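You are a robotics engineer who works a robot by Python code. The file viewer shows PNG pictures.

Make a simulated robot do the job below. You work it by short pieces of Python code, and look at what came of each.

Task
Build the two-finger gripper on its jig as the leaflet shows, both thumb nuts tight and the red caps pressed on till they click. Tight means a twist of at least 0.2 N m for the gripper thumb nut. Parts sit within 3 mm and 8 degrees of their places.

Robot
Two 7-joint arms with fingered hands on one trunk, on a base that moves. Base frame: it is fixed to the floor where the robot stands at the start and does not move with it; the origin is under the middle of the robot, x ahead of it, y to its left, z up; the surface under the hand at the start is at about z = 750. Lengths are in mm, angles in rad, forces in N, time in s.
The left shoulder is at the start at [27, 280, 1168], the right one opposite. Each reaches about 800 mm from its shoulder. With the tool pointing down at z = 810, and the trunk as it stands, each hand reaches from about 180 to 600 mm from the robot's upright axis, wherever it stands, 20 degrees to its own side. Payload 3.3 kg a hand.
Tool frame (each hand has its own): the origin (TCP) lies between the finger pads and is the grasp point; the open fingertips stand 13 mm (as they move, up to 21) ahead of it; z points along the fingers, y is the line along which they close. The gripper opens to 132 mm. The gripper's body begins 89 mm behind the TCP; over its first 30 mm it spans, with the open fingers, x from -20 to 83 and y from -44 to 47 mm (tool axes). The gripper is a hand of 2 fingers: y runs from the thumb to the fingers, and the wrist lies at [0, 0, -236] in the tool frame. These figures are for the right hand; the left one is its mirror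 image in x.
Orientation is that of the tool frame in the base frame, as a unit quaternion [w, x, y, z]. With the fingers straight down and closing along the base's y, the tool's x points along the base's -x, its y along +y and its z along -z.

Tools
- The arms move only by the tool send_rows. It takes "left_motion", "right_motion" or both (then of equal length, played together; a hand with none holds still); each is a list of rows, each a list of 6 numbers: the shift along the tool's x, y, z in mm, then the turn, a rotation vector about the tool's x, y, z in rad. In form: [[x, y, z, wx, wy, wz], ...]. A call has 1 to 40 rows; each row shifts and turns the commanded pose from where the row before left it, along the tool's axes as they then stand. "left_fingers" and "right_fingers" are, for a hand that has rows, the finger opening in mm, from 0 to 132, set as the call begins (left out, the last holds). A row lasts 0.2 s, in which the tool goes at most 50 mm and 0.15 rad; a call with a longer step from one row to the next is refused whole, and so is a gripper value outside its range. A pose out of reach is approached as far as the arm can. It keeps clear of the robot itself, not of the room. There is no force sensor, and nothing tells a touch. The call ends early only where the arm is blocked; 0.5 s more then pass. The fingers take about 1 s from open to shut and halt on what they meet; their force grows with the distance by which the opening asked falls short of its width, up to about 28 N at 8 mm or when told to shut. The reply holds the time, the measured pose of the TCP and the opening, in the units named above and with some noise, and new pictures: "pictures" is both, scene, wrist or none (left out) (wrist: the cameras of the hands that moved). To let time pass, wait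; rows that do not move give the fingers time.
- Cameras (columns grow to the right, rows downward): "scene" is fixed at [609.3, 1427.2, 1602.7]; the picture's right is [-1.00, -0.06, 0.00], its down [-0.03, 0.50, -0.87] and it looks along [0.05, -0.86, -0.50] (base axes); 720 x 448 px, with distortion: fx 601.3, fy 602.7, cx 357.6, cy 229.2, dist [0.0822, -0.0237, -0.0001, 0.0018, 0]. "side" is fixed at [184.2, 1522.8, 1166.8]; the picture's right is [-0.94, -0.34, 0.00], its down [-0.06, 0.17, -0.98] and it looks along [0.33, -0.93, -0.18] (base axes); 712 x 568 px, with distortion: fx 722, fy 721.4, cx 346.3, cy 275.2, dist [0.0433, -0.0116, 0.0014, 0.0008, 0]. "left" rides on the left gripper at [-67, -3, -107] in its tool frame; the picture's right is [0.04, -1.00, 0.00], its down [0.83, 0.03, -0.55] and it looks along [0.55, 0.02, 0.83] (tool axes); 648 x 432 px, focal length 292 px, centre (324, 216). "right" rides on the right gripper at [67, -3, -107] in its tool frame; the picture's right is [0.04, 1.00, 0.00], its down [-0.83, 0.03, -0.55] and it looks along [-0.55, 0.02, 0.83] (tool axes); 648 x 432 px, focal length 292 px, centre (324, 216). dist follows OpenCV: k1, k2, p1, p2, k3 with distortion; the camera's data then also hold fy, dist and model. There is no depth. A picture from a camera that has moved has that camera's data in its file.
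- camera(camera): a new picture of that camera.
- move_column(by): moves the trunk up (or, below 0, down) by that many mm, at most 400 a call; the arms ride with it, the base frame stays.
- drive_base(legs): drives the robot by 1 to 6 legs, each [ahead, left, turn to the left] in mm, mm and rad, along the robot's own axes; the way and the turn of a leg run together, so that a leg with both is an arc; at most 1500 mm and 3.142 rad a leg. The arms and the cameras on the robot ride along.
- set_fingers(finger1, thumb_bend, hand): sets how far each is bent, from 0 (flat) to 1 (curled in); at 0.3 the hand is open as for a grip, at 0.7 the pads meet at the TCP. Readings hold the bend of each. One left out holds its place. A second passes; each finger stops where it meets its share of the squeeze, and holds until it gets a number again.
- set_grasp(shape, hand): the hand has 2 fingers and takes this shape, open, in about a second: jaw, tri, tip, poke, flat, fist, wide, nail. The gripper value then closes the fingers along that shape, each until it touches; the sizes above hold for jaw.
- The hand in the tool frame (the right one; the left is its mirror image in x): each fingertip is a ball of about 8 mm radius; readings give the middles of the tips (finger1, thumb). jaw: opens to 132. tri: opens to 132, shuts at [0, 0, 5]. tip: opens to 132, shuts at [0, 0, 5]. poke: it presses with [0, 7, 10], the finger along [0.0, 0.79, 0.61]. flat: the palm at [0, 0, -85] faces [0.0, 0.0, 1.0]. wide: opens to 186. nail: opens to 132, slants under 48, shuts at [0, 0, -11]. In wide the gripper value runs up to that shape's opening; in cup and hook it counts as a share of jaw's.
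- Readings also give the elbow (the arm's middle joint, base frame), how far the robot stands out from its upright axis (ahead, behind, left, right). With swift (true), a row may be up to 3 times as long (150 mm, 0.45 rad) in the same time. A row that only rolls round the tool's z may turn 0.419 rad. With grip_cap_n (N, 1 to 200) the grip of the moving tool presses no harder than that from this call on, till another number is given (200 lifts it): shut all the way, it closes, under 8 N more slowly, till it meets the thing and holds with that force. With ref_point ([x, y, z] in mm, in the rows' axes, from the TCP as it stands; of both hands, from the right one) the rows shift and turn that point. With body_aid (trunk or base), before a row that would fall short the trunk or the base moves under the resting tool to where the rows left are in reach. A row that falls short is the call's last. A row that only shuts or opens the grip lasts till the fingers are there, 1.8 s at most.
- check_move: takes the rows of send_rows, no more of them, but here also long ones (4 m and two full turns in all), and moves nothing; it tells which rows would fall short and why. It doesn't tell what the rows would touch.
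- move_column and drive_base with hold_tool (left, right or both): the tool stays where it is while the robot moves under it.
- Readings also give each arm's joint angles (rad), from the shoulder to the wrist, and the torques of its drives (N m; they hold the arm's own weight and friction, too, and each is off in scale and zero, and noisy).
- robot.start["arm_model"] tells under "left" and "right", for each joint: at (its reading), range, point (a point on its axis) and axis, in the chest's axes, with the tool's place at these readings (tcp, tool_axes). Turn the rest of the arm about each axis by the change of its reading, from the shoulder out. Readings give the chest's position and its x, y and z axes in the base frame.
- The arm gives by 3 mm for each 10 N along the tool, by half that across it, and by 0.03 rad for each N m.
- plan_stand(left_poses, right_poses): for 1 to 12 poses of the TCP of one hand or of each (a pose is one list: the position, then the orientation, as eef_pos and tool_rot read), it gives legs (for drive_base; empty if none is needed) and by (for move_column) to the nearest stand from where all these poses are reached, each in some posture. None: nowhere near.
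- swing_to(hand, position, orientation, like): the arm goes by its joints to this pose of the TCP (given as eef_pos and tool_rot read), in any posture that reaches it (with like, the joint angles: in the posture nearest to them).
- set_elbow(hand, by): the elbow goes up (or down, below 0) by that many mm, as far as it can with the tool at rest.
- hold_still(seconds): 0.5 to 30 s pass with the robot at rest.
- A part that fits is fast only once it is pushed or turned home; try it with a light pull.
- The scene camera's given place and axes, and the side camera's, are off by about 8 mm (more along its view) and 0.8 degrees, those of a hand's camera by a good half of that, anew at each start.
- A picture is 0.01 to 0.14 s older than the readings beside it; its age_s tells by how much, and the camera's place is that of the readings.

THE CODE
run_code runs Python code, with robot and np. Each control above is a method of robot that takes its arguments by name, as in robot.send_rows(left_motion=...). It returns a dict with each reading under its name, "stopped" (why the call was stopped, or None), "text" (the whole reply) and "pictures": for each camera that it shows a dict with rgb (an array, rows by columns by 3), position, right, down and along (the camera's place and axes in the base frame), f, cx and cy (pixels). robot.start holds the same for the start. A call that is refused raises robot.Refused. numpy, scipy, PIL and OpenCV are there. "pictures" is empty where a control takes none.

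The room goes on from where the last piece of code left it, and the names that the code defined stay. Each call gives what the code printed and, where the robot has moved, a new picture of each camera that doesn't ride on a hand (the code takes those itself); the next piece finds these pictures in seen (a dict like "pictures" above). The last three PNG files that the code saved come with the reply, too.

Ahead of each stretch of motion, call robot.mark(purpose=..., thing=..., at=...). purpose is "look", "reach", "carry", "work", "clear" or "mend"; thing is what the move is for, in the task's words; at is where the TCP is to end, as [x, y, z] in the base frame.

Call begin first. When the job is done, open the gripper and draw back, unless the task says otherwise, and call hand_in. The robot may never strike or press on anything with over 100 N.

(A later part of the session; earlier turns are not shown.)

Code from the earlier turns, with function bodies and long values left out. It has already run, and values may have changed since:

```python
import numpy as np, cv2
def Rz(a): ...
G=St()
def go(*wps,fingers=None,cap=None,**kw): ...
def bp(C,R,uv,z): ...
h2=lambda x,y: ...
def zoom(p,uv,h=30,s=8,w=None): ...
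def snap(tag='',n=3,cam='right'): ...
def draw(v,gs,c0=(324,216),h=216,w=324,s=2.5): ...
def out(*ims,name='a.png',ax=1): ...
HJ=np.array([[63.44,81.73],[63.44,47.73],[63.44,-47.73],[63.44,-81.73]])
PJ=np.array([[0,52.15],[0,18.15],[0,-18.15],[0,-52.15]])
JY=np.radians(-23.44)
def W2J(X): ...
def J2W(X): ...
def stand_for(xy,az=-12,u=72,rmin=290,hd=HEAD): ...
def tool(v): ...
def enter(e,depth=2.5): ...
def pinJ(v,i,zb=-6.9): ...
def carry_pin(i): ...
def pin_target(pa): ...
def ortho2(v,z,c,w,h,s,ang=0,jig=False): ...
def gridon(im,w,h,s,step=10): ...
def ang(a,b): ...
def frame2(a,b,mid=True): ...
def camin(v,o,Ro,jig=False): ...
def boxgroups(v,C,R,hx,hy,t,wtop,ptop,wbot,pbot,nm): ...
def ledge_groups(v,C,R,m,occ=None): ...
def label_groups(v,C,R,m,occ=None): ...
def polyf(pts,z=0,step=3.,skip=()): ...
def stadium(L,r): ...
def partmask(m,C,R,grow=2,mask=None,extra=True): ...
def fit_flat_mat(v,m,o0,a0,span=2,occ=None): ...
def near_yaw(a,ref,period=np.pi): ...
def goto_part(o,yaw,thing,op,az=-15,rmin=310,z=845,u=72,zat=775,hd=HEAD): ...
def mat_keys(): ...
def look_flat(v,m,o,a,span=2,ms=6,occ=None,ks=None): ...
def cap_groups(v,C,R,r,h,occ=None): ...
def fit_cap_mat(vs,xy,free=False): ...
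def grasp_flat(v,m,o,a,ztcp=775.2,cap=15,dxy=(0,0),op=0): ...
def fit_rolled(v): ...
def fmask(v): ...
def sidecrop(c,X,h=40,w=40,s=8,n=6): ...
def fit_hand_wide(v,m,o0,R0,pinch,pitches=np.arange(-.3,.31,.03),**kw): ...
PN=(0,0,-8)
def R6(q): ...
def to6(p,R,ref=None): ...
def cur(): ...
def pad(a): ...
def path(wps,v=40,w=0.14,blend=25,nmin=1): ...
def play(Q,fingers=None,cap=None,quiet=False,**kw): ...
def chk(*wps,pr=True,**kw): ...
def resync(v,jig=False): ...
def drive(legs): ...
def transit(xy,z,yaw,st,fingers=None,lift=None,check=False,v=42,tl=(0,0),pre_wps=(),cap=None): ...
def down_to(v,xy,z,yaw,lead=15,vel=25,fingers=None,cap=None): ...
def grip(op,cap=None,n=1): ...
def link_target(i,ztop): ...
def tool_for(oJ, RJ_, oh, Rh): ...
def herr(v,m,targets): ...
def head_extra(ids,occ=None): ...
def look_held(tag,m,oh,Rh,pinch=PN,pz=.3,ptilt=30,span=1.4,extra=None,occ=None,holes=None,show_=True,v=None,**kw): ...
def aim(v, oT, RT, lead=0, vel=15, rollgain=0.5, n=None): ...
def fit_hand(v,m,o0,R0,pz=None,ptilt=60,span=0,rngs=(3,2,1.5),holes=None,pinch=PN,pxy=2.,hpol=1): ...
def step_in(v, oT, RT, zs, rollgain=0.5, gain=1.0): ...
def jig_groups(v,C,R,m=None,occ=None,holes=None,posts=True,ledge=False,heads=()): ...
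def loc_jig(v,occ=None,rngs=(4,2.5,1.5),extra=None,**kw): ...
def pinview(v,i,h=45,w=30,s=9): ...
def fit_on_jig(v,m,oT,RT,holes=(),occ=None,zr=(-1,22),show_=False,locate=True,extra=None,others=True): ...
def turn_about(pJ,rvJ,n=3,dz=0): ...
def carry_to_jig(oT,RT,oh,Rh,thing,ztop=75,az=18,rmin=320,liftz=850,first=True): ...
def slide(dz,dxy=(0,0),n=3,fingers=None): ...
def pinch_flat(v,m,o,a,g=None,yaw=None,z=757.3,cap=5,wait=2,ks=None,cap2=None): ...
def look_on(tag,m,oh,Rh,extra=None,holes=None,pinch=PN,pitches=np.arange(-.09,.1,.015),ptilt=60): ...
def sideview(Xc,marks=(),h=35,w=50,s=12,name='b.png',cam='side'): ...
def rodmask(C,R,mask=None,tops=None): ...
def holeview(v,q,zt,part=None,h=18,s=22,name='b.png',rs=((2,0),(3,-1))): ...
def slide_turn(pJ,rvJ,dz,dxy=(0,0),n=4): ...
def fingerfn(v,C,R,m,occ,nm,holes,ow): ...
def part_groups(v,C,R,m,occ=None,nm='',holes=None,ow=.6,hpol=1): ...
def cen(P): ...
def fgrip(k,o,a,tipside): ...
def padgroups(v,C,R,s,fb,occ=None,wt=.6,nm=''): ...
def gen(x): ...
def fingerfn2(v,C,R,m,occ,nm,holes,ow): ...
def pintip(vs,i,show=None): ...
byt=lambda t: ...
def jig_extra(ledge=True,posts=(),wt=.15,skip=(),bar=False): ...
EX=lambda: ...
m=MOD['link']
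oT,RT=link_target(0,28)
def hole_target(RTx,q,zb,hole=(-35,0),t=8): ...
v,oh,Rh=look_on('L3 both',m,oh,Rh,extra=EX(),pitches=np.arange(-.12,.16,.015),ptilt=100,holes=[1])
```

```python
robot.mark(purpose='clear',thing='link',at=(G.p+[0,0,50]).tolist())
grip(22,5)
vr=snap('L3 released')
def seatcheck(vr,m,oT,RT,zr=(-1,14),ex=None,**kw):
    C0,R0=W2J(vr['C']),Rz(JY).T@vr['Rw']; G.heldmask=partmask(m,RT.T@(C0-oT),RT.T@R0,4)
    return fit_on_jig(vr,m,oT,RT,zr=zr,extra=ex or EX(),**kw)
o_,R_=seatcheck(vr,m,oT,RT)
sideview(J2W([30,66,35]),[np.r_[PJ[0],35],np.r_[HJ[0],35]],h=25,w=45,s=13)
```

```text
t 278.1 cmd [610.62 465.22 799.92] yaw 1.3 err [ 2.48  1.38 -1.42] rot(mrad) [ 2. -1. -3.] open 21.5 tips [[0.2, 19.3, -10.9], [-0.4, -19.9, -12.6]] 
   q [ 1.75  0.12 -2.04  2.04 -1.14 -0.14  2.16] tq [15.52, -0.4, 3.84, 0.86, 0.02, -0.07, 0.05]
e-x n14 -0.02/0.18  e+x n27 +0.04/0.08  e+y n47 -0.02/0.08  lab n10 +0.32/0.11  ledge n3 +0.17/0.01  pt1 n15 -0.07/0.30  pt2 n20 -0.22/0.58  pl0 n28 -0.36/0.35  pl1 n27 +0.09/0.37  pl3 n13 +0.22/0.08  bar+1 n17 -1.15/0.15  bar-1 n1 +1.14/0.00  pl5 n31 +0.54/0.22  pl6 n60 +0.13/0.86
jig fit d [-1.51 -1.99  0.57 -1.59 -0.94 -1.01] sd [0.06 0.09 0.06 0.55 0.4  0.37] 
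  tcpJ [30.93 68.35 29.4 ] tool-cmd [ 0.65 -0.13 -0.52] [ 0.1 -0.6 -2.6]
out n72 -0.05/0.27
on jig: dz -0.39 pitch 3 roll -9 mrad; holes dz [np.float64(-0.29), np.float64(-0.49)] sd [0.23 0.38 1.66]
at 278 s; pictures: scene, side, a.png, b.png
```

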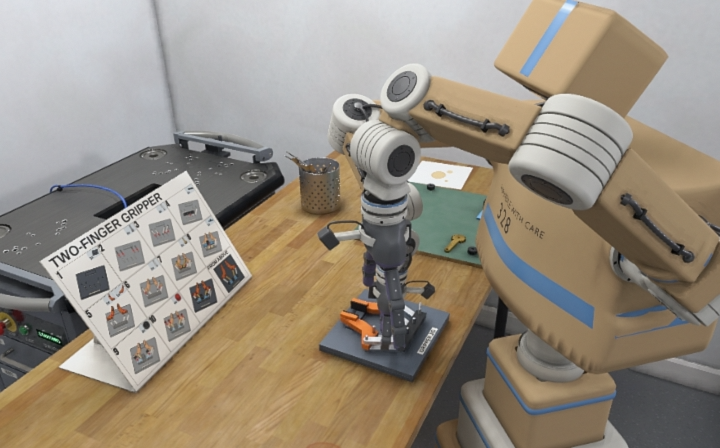

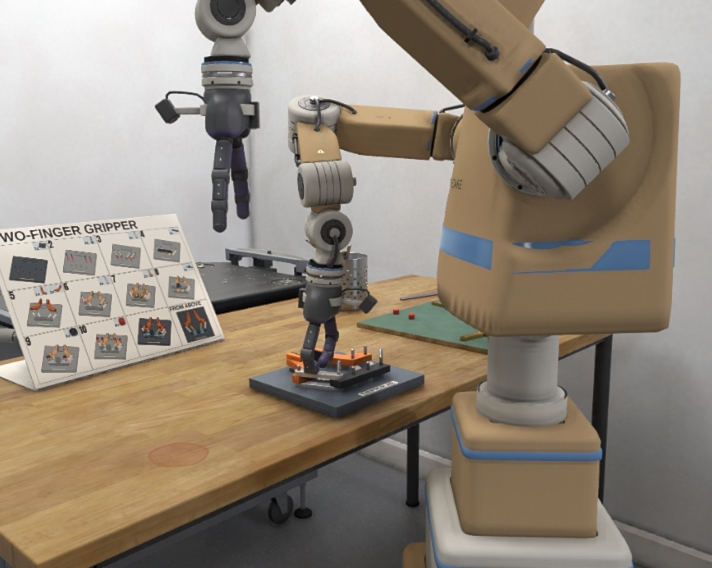

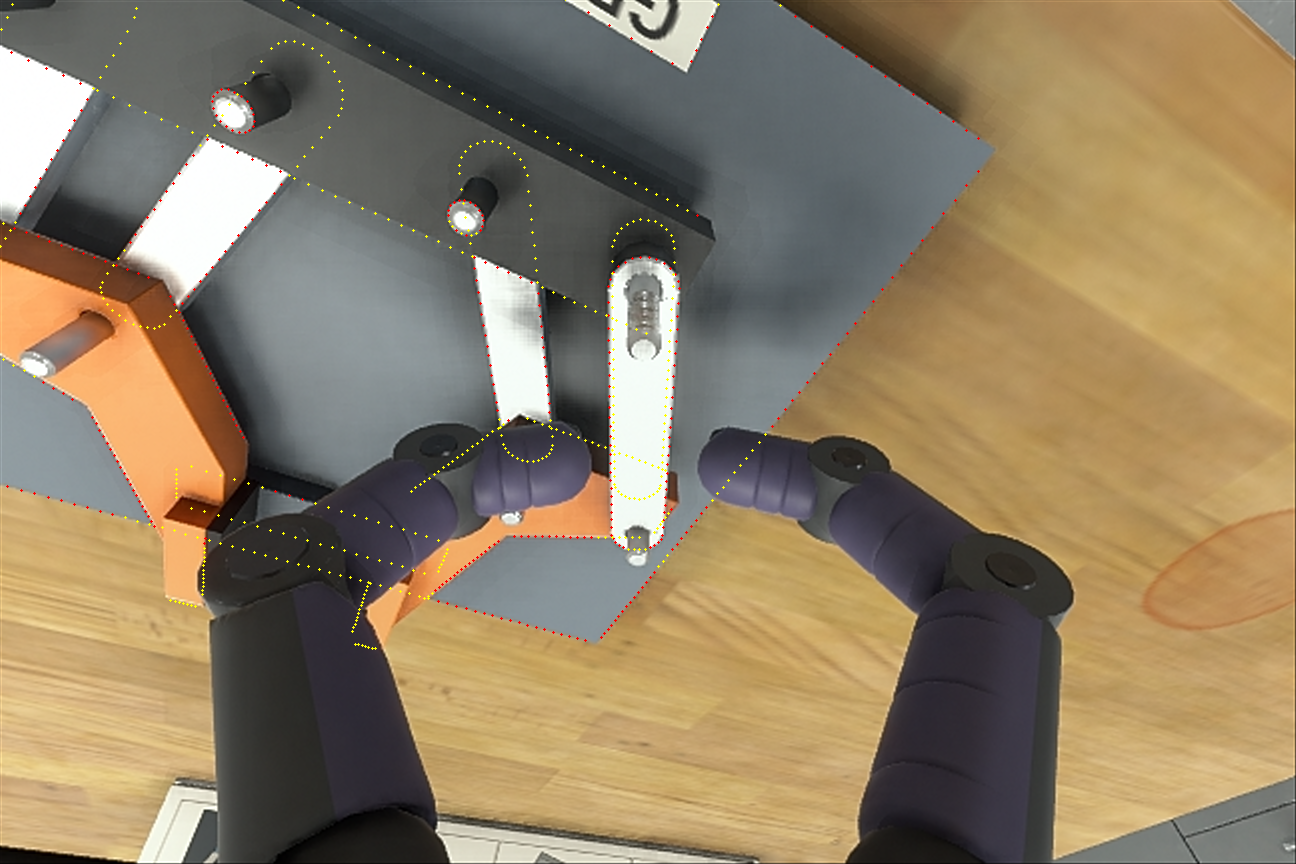

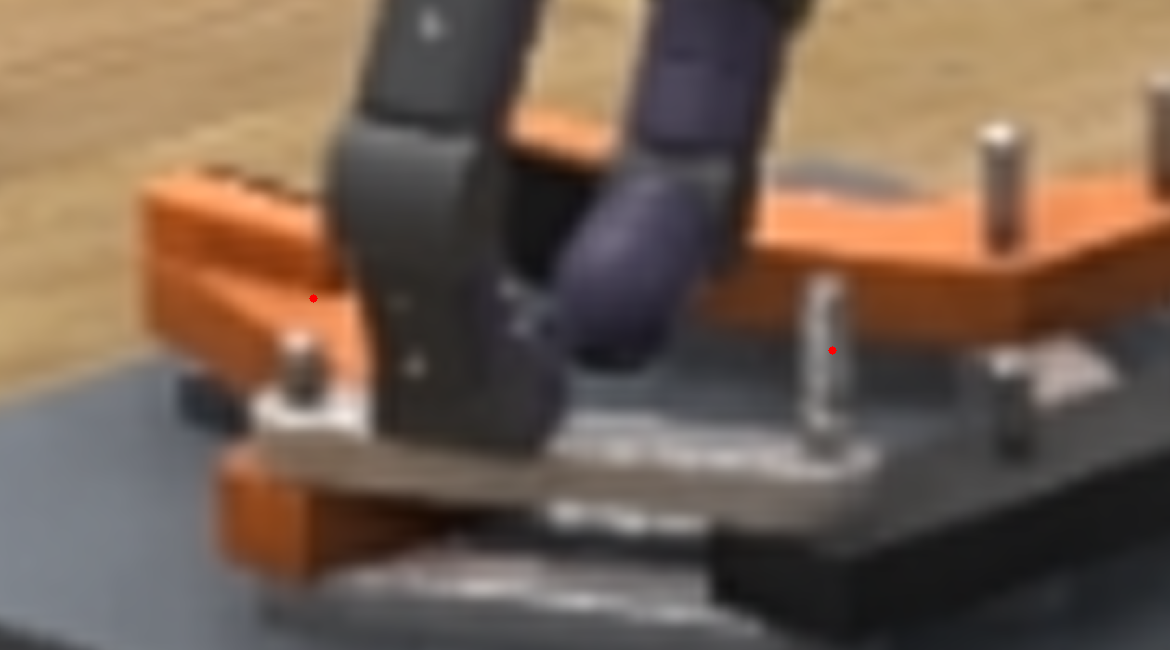

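```python
G.placed.append((m,oT,RT)); resync(vr,True)
o,Ro=frame2('L6a','L6b'); a=ang('L6a','L6b'); yaw=near_yaw(a,np.radians(60)); print(o,np.degrees(yaw))
g=o+4*np.array([np.cos(yaw),np.sin(yaw),0])
print(stand_for(g,az=15,rmin=290,u=-8,hd=.1))
r=goto_part(g,yaw,'link',None,az=15,rmin=290,zat=758,u=-8,hd=.1)
v=snap('above L6')
o,a=look_flat(v,m,o,a)
```

```text
[ 284.15 -128.69  769.28] 67.413945602495
(array([-11.98,  -7.6 ,   0.1 ]), 290, np.float64(27.402235530941947))
stand [-11.98  -7.6    0.1 ] r 290 az 27 [ -8.   -11.72]
base [-26.2  -12.5    0.09] None
t 284.5 cmd [ 270.64 -131.98  845.  ] yaw 67.0 err [ 3.26  2.08 -0.1 ] rot(mrad) [3. 2. 7.] open 22.1 tips [[0.2, 19.3, -10.9], [0.1, -19.7, -12.0]] 
   q [ 1.92  0.23 -2.04  2.18 -1.07  0.04  0.81] tq [15.2, -0.69, 3.67, -0.42, 0.06, 0.03, -0.04]
G1a n24 -0.08/0.13  G1b n24 -0.17/0.17  L6a n24 -0.00/0.14  L6b n24 +0.14/0.13  V1 n24 -0.23/0.37  V4 n24 -0.07/0.15
mat fit d [-0.28 -0.16  0.13 -2.81 -1.89  1.43] sd [0.37 0.3  0.13 1.53 1.94 0.3 ] 
  tool-cmd [ 3.72  2.27 -0.  ] [-0.3 -0.1  7.5]
h0 n28 +0.01/0.12  h1 n28 +0.20/0.19  out n76 -0.02/0.20
part [ 284.15 -128.66  769.28] ang -112.50 in tool [-4.74 -8.62 75.72] dyaw 0.06 tcp [ 274.36 -129.71  845.  ]
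at 284 s; pictures: scene, side, a.png
```

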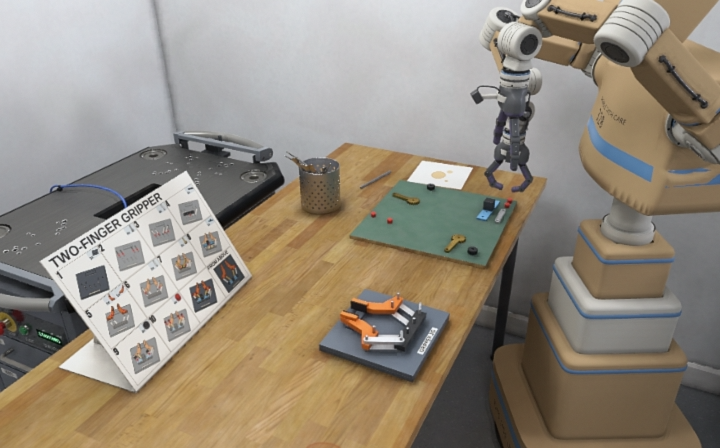

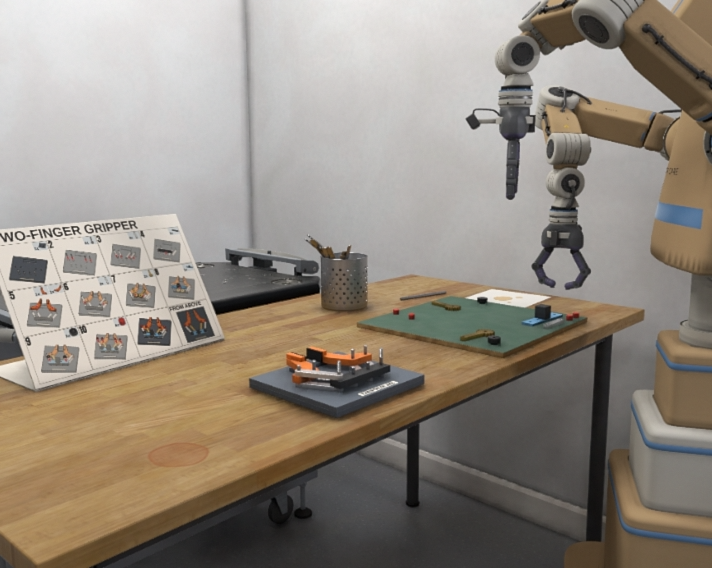

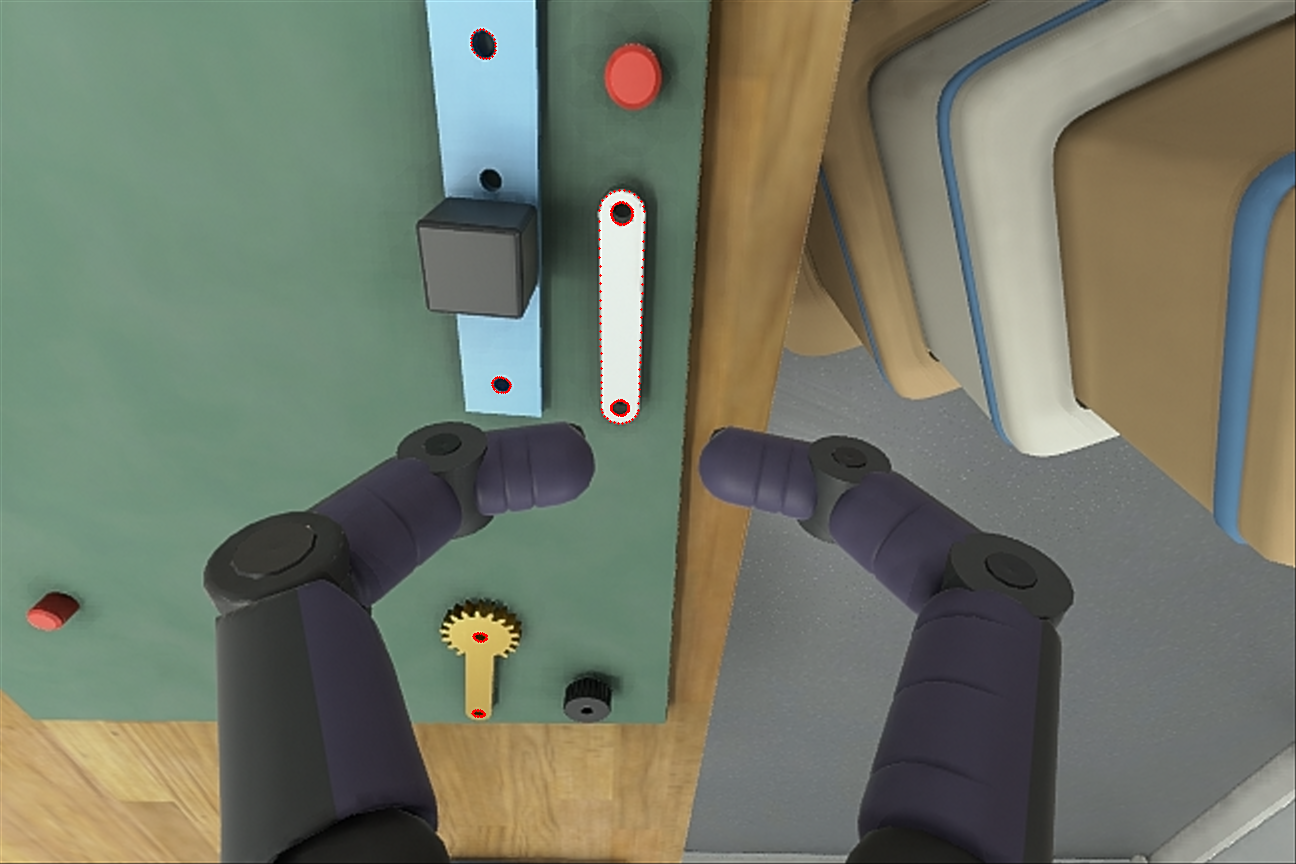

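```python
oV,RV=frame2('V1','V4'); print(oV,np.degrees(ang('V1','V4')))
for z,pts in ((768.2,[(447,197),(537,203),(466,410),(542,416),(428,0),(536,0)]),):
    for p_ in pts: print(p_,(RV.T@(bp(v['C'],v['Rw'],h2(*p_),z)-oV)).round(1))
for z in (790,794,796,798):
    print(z,[(RV.T@(bp(v['C'],v['Rw'],h2(*p_),z)-oV)).round(1)[:2].tolist() for p_ in [(417,226),(521,231),(521,318),(427,313)]])
print('L6 in cover frame',RV.T@(o-oV))
out(zoom(v,(240,130),60,8,60))
```

```text
[ 312.   -167.05  768.18] -115.95760194285036
(447, 197) [12.2 13.4  0. ]
(537, 203) [ 13.1 -13.7   0. ]
(466, 410) [-64.2  13.7   0. ]
(542, 416) [-64.2 -14.7   0. ]
(428, 0) [60.5 13.6  0. ]
(536, 0) [ 63.1 -14.    0. ]
790 [[9.1, 15.8], [10.5, -12.6], [-15.3, -12.0], [-16.4, 16.0]]
794 [[10.3, 14.3], [11.7, -13.4], [-13.6, -12.7], [-14.6, 14.6]]
796 [[10.9, 13.6], [12.2, -13.8], [-12.7, -13.1], [-13.7, 13.8]]
798 [[11.5, 12.9], [12.8, -14.1], [-11.8, -13.5], [-12.8, 13.1]]
L6 in cover frame [-22.32 -41.85   1.1 ]
at 284 s; pictures: a.png
```

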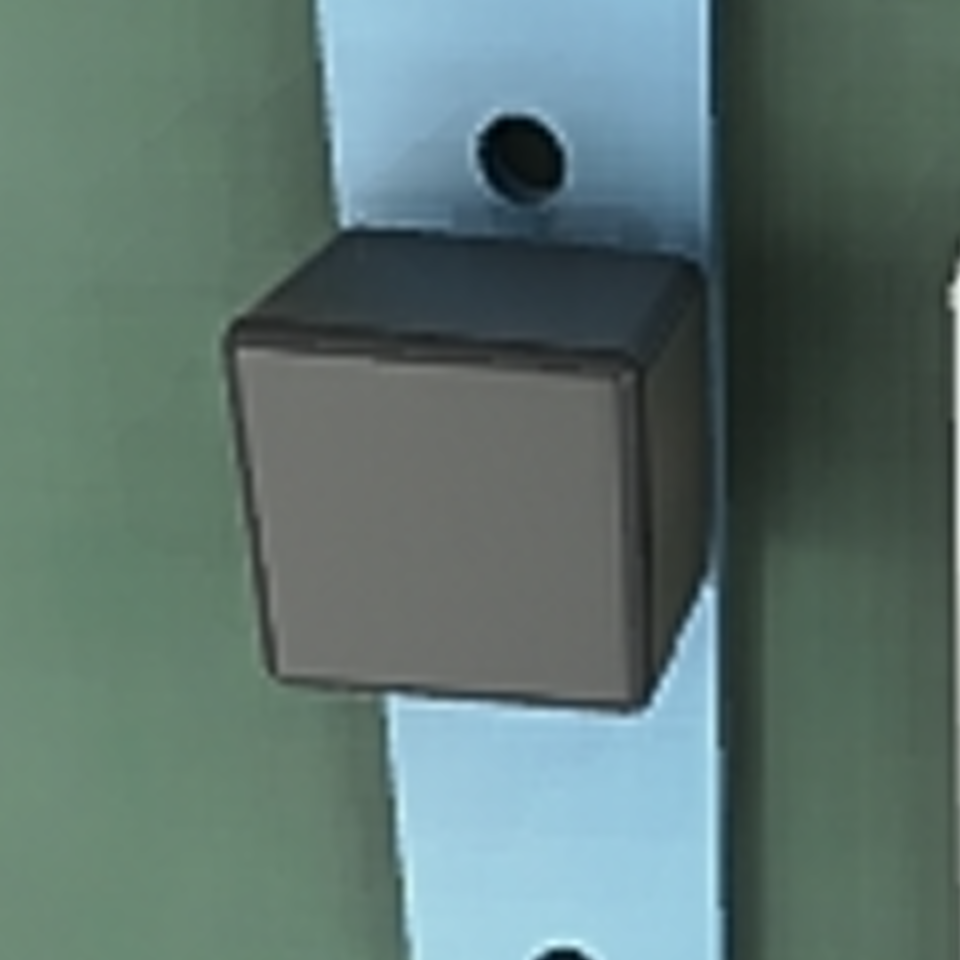

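```python
import inspect
print(o,np.degrees(a),cur())
yaw=near_yaw(a,G.yaw); g=o+5*np.array([np.cos(yaw),np.sin(yaw),0])
robot.mark(purpose='reach',thing='link',at=[g[0],g[1],757.5])
down_to(v,g,771,yaw,fingers=21)
v=snap('L6 low'); o,a=look_flat(v,m,o,a,ms=3)
```

```text
[ 284.15 -128.66  769.28] -112.5024122055197 [ 270.64 -131.98  845.      1.17    0.      0.  ]
t 285.9 cmd [ 286.06 -124.04  771.  ] yaw 67.5 err [ 1.74  2.14 -1.7 ] rot(mrad) [ 1.  3. -1.] open 21.1 tips [[0.8, 17.3, -10.2], [0.1, -19.7, -12.0]] 
   q [ 1.71  0.17 -2.14  1.98 -1.02 -0.11  0.67] tq [16.86, -0.57, 3.81, 1.16, 0.06, -0.14, 0.09]
G1a n24 -0.11/0.09  L6a n24 +0.08/0.14  L6b n24 +0.25/0.24
mat fit d [-0.04 -0.43 -0.4   1.11  2.39  0.75] sd [0.27 0.27 0.3  2.95 2.32 0.39] 
  tool-cmd [ 1.48  2.05 -1.99] [ 1.   5.4 -0.9]
h0 n28 +0.05/0.11  h1 n28 +0.29/0.15  out n76 -0.15/0.21
part [ 284.15 -128.67  769.28] ang -112.52 in tool [ 7.47  0.57 -0.26] dyaw 0.03 tcp [ 287.54 -121.99  769.01]
at 286 s; pictures: scene, side, a.png
```

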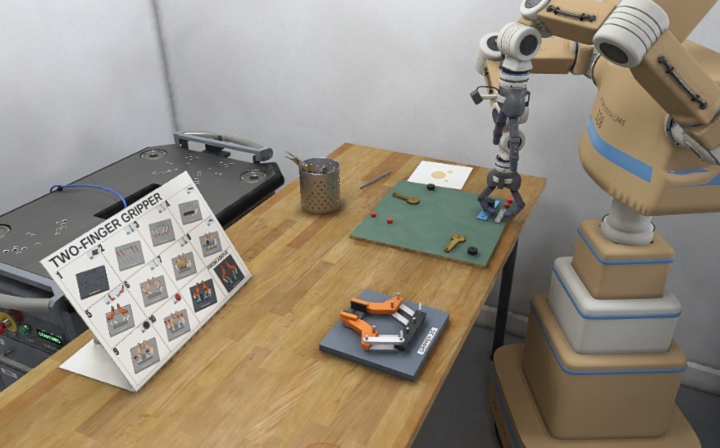

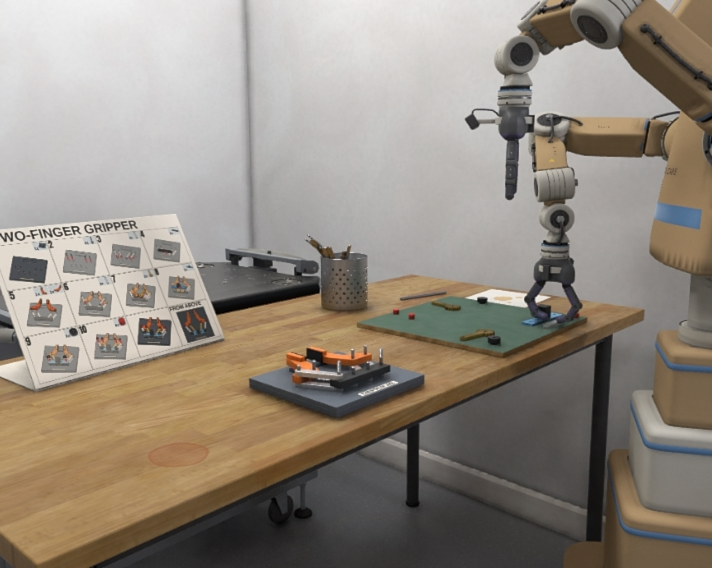

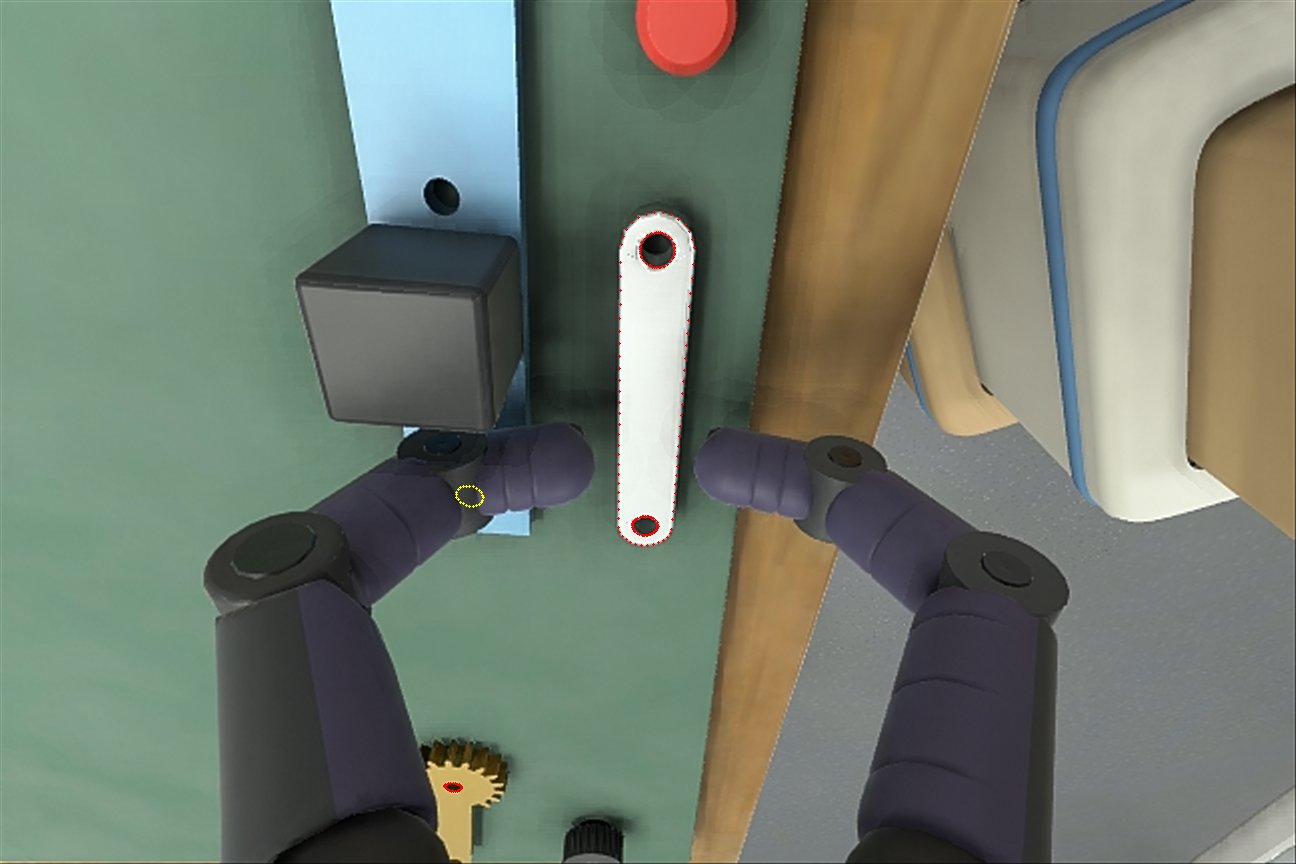

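```python
yaw=near_yaw(a,G.yaw); g=o+3.8*np.array([np.cos(yaw),np.sin(yaw),0])
G.gone.add('L6')
vg,oh,Rh=pinch_flat(v,m,o,a,g=g,cap2=10,wait=3,z=757.8)
print(Rh)
```

```text
t 288.0 cmd [ 285.61 -125.16  757.8 ] yaw 67.5 err [-1.41 -0.24  2.1 ] rot(mrad) [ 1. -9. -3.] open 11.2 tips [[-0.1, 12.4, -10.9], [-0.5, -14.1, -13.0]] 
   q [ 1.69  0.17 -2.16  1.99 -1.01 -0.15  0.67] tq [14.34, -0.78, 2.72, 0.54, -0.11, 0.05, -0.01]
t 288.7 cmd [ 285.61 -125.16  757.8 ] yaw 67.5 err [-1.31 -0.34  2.3 ] rot(mrad) [ 1. -9. -3.] open 10.1 tips [[-0.1, 12.4, -10.9], [-0.4, -13.2, -13.1]] 
   q [ 1.69  0.17 -2.16  1.99 -1.01 -0.15  0.66] tq [14.29, -0.57, 3.26, 1.09, -0.02, 0.11, -0.02]

mat fit d [0. 0. 0. 0. 0. 0.] sd [4. 4. 1. 4. 4. 4.] 
  tool-cmd [-0.58 -0.06  2.44] [ 0.8 -7.2 -1.5]
h0 n28 +0.00/0.11  h1 n28 +0.51/0.35  out n61 -0.05/0.14
tcp [ 285.03 -125.23  760.24] part in tool [ 3.41 -0.68 -9.04] opening 10.1
[[ 1.   -0.   -0.  ]
 [-0.   -1.   -0.01]
 [-0.    0.01 -1.  ]]
at 289 s; pictures: scene, side, b.png
```

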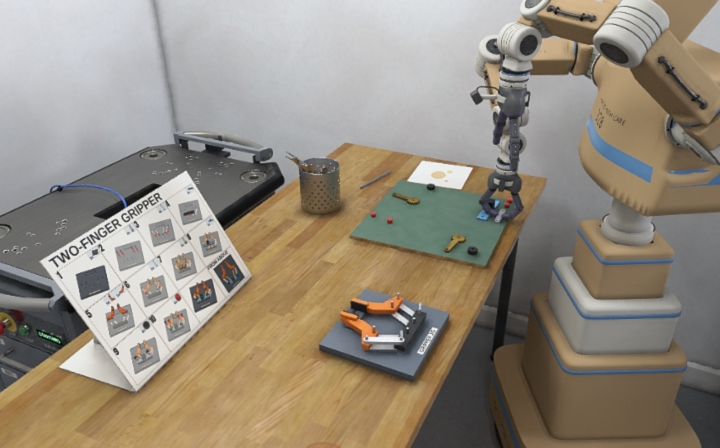

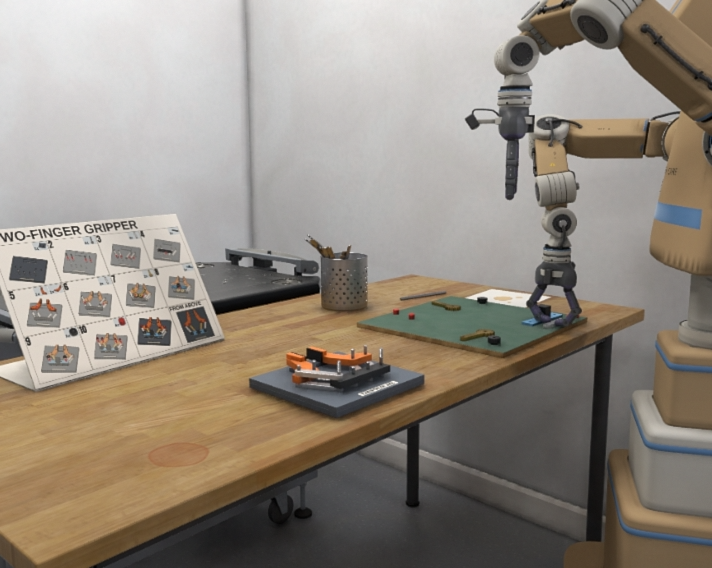

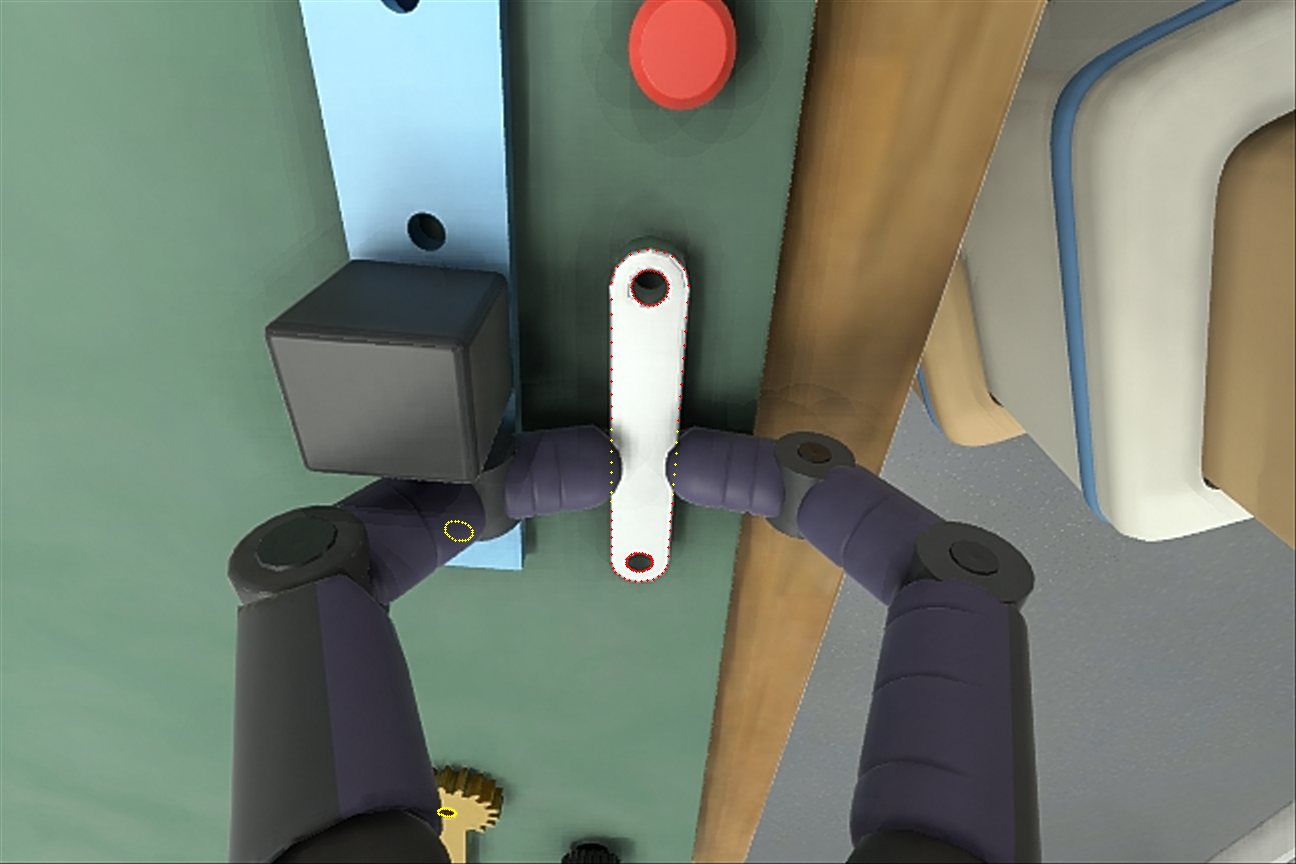

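```python
oT,RT=link_target(3,28)
pe,_=tool_for(oT,RT,oh,Rh)
robot.mark(purpose='carry',thing='link',at=pe.tolist())
s=cur(); play([s+[0,0,k,0,0,0] for k in (2,7,15,24,32)])
v=snap('L6 lifted'); G.zp=(-10.0,.8)
oh,Rh=fit_hand_wide(v,m,oh,Rh,PN,pitches=np.arange(-.15,.16,.03))
out(draw(v,v['pgs'],s=2))
```

```text
t 290.1 cmd [ 285.61 -125.16  789.8 ] yaw 67.5 err [-1.51  0.76  1.2 ] rot(mrad) [ 1. -4. -1.] open 7.4 tips [[0.3, 11.1, -9.4], [-0.3, -13.8, -12.5]] 
   q [ 1.78  0.19 -2.12  2.06 -1.03 -0.09  0.72] tq [16.21, -0.75, 4.08, 0.38, -0.05, 0.03, 0.0]
coarse 85.50575601513681 0.03 [ 1.4  -0.7  -0.01]
h0 n28 +0.07/0.21  h1 n28 +0.24/0.30  out n59 -0.35/0.29
in hand o [ 4.23 -1.29 -7.62] zp -7.66 pitch -6 roll -49 change [-0.58  0.14  1.33] [-43.  -27.6  -0.1]
at 290 s; pictures: scene, side, a.png
```

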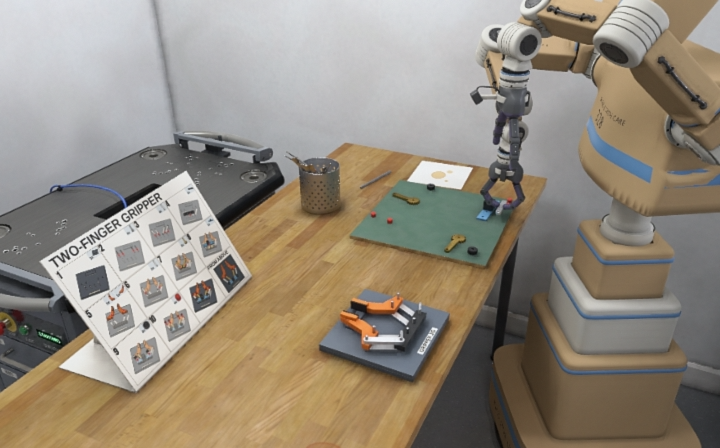

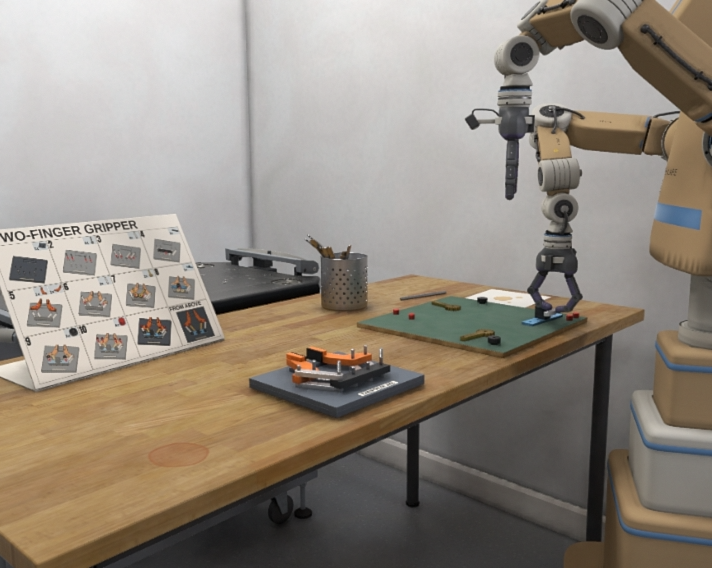

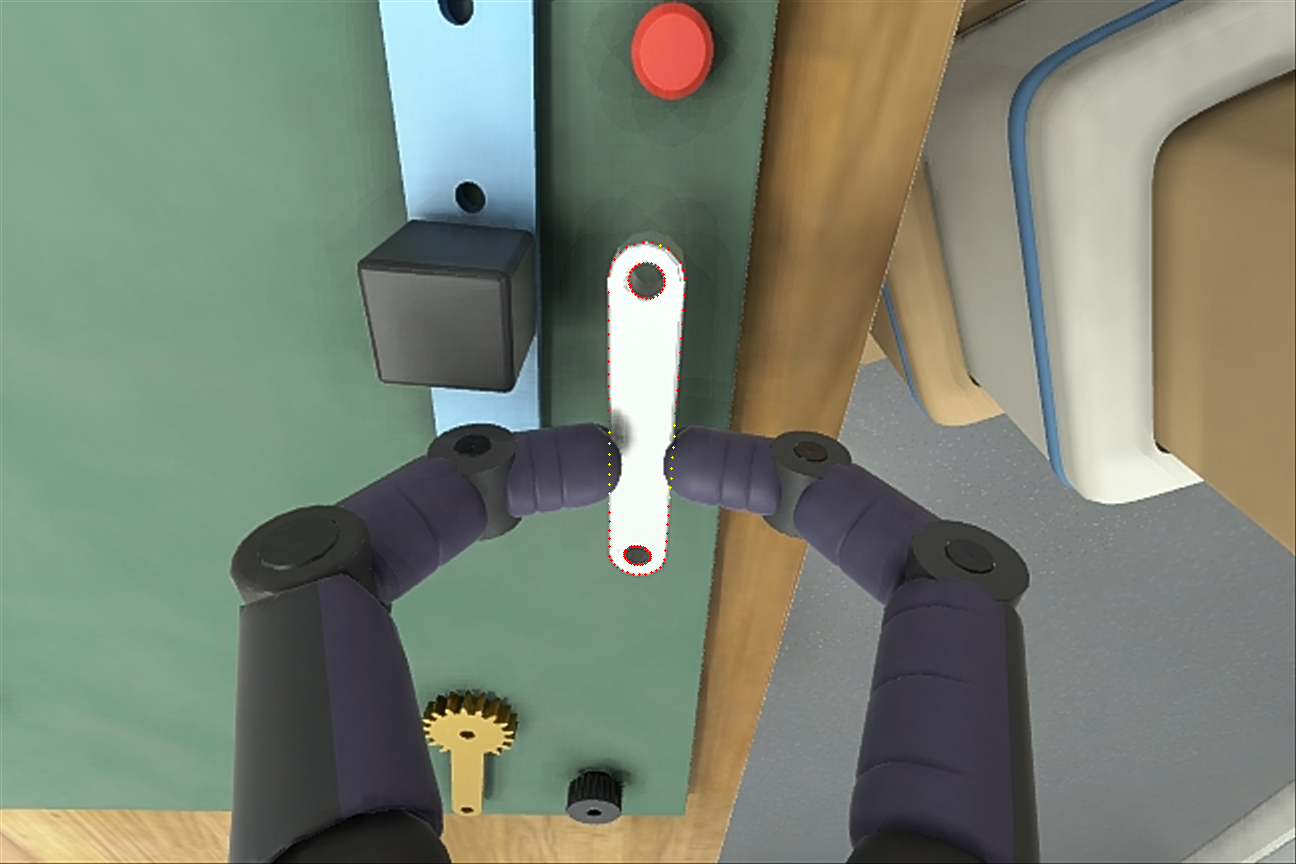

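```python
print(G.rollsd); print({k:(x if not hasattr(x,'shape') else x.shape) for k,x in m.items() if k not in('out',)})
for (p_,R_,r) in G.log[-3:]: print(r['right_opening'],r['right_fingertips'])
out(zoom(v,np.array([323,145]),40,12),name='a.png'); out(zoom(v,np.array([321,245]),50,10),name='b.png')
```

```text
20
{'t': 8, 'holes': [(-35, 0), (35, 0)], 'hw': (0.3333333333333333, 0.3333333333333333, 0.3333333333333333), 'ow': (0.3333333333333333, 0.3333333333333333, 0.3333333333333333), 'opol': -1, 'poly': (18, 2)}
21.1 [[0.8, 17.3, -10.2], [0.1, -19.7, -12.0]]
21.2 [[0.8, 17.3, -10.2], [-0.1, -17.9, -12.9]]
7.4 [[0.3, 11.1, -9.4], [-0.3, -13.8, -12.5]]
at 290 s; pictures: a.png, b.png
```

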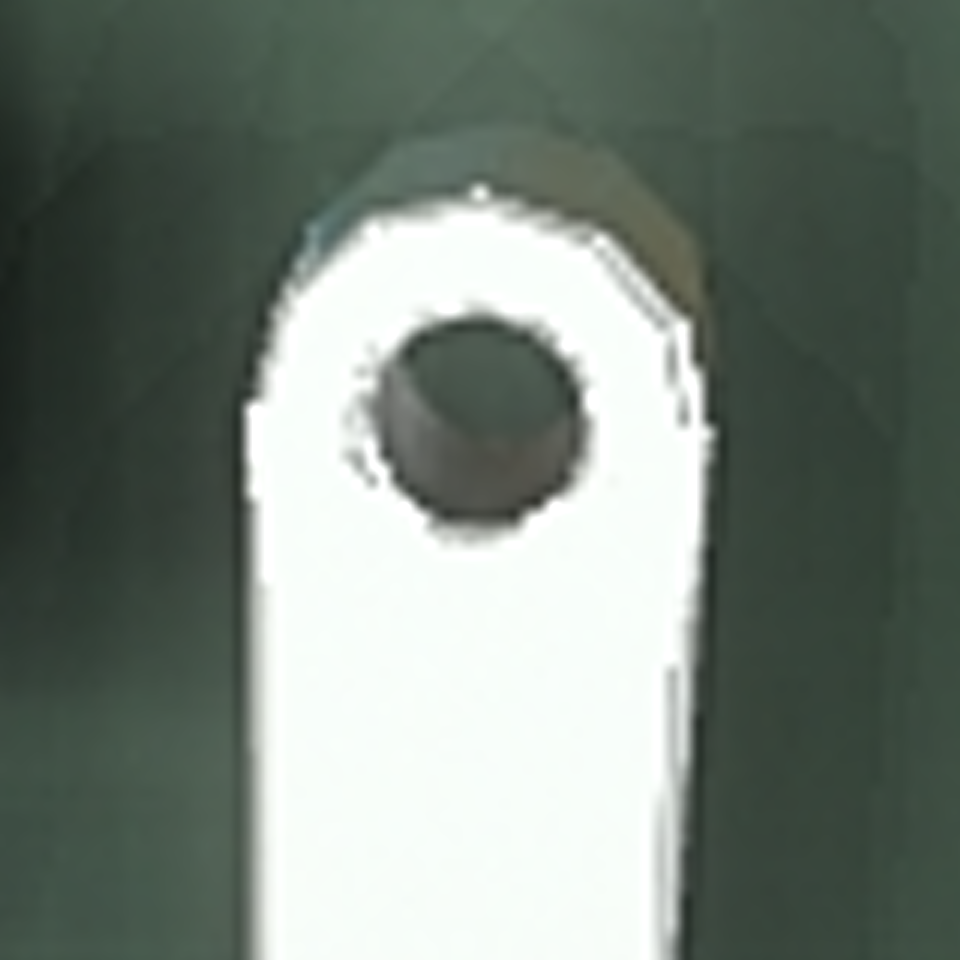

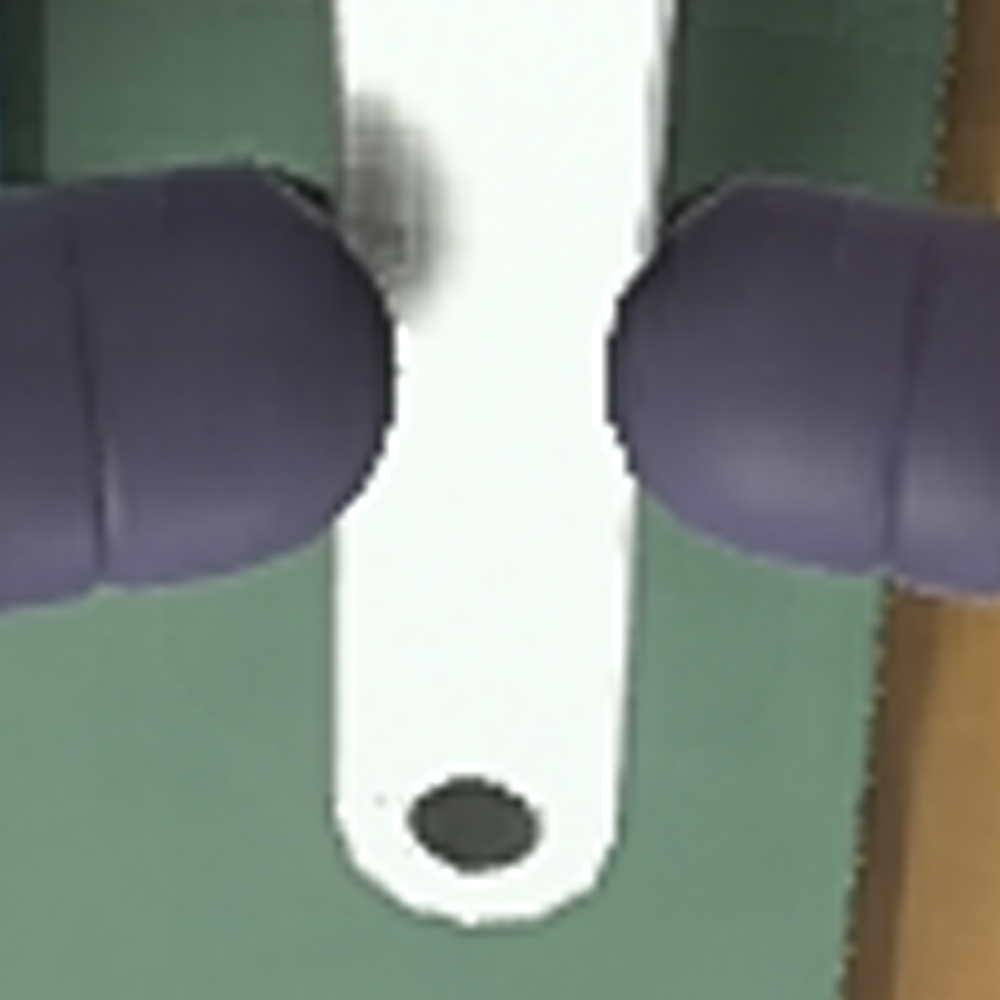

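```python
s=cur(); dirv=np.array([np.cos(s[3]),np.sin(s[3]),0])
t=s[:3]+66*dirv; t[2]=761.6
robot.mark(purpose='mend',thing='link',at=[t[0],t[1],757.8])
go((*(t+[0,0,24]),*s[3:]),(*(t+[0,0,6]),*s[3:]),(*t,*s[3:]),v=22,blend=14)
grip(20,5)
v=snap('L6 set down'); tp,tR=tool(v); o=tp+tR@oh; o[2]=769.28; a=np.arctan2(*(tR@Rh)[[1,0],0])
o,a,gs=fit_flat_mat(v,m,o,a,2.8); print('part',o,np.degrees(a),'in tool',tR.T@(o-tp),tp); out(draw(v,gs,s=2))
```

```text
t 292.3 cmd [310.89 -64.2  761.6 ] yaw 67.5 err [-1.59 -1.7   2.1 ] rot(mrad) [ 1. -4. -1.] open 7.7 tips [[0.3, 11.1, -9.4], [0.3, -13.2, -11.4]] 
   q [ 1.69  0.   -2.12  1.74 -1.02 -0.01  0.63] tq [16.9, -0.8, 3.57, 0.77, -0.16, 0.03, -0.03]
t 293.3 cmd [310.89 -64.2  761.6 ] yaw 67.5 err [-1.49 -2.1   1.8 ] rot(mrad) [ 1. -4. -1.] open 18.6 tips [[0.6, 18.7, -9.6], [0.0, -19.2, -12.4]] 
   q [ 1.69  0.   -2.12  1.74 -1.02 -0.02  0.63] tq [17.01, -0.45, 4.27, 0.54, 0.08, -0.02, -0.01]
h0 n28 +0.08/0.19  h1 n28 +0.44/0.48  out n76 -0.01/0.21
part [309.96 -69.46 769.28] -112.55942812097895 in tool [ 3.1  -1.61 -5.72] [309.68 -65.98 763.56]
at 293 s; pictures: scene, side, a.png
```

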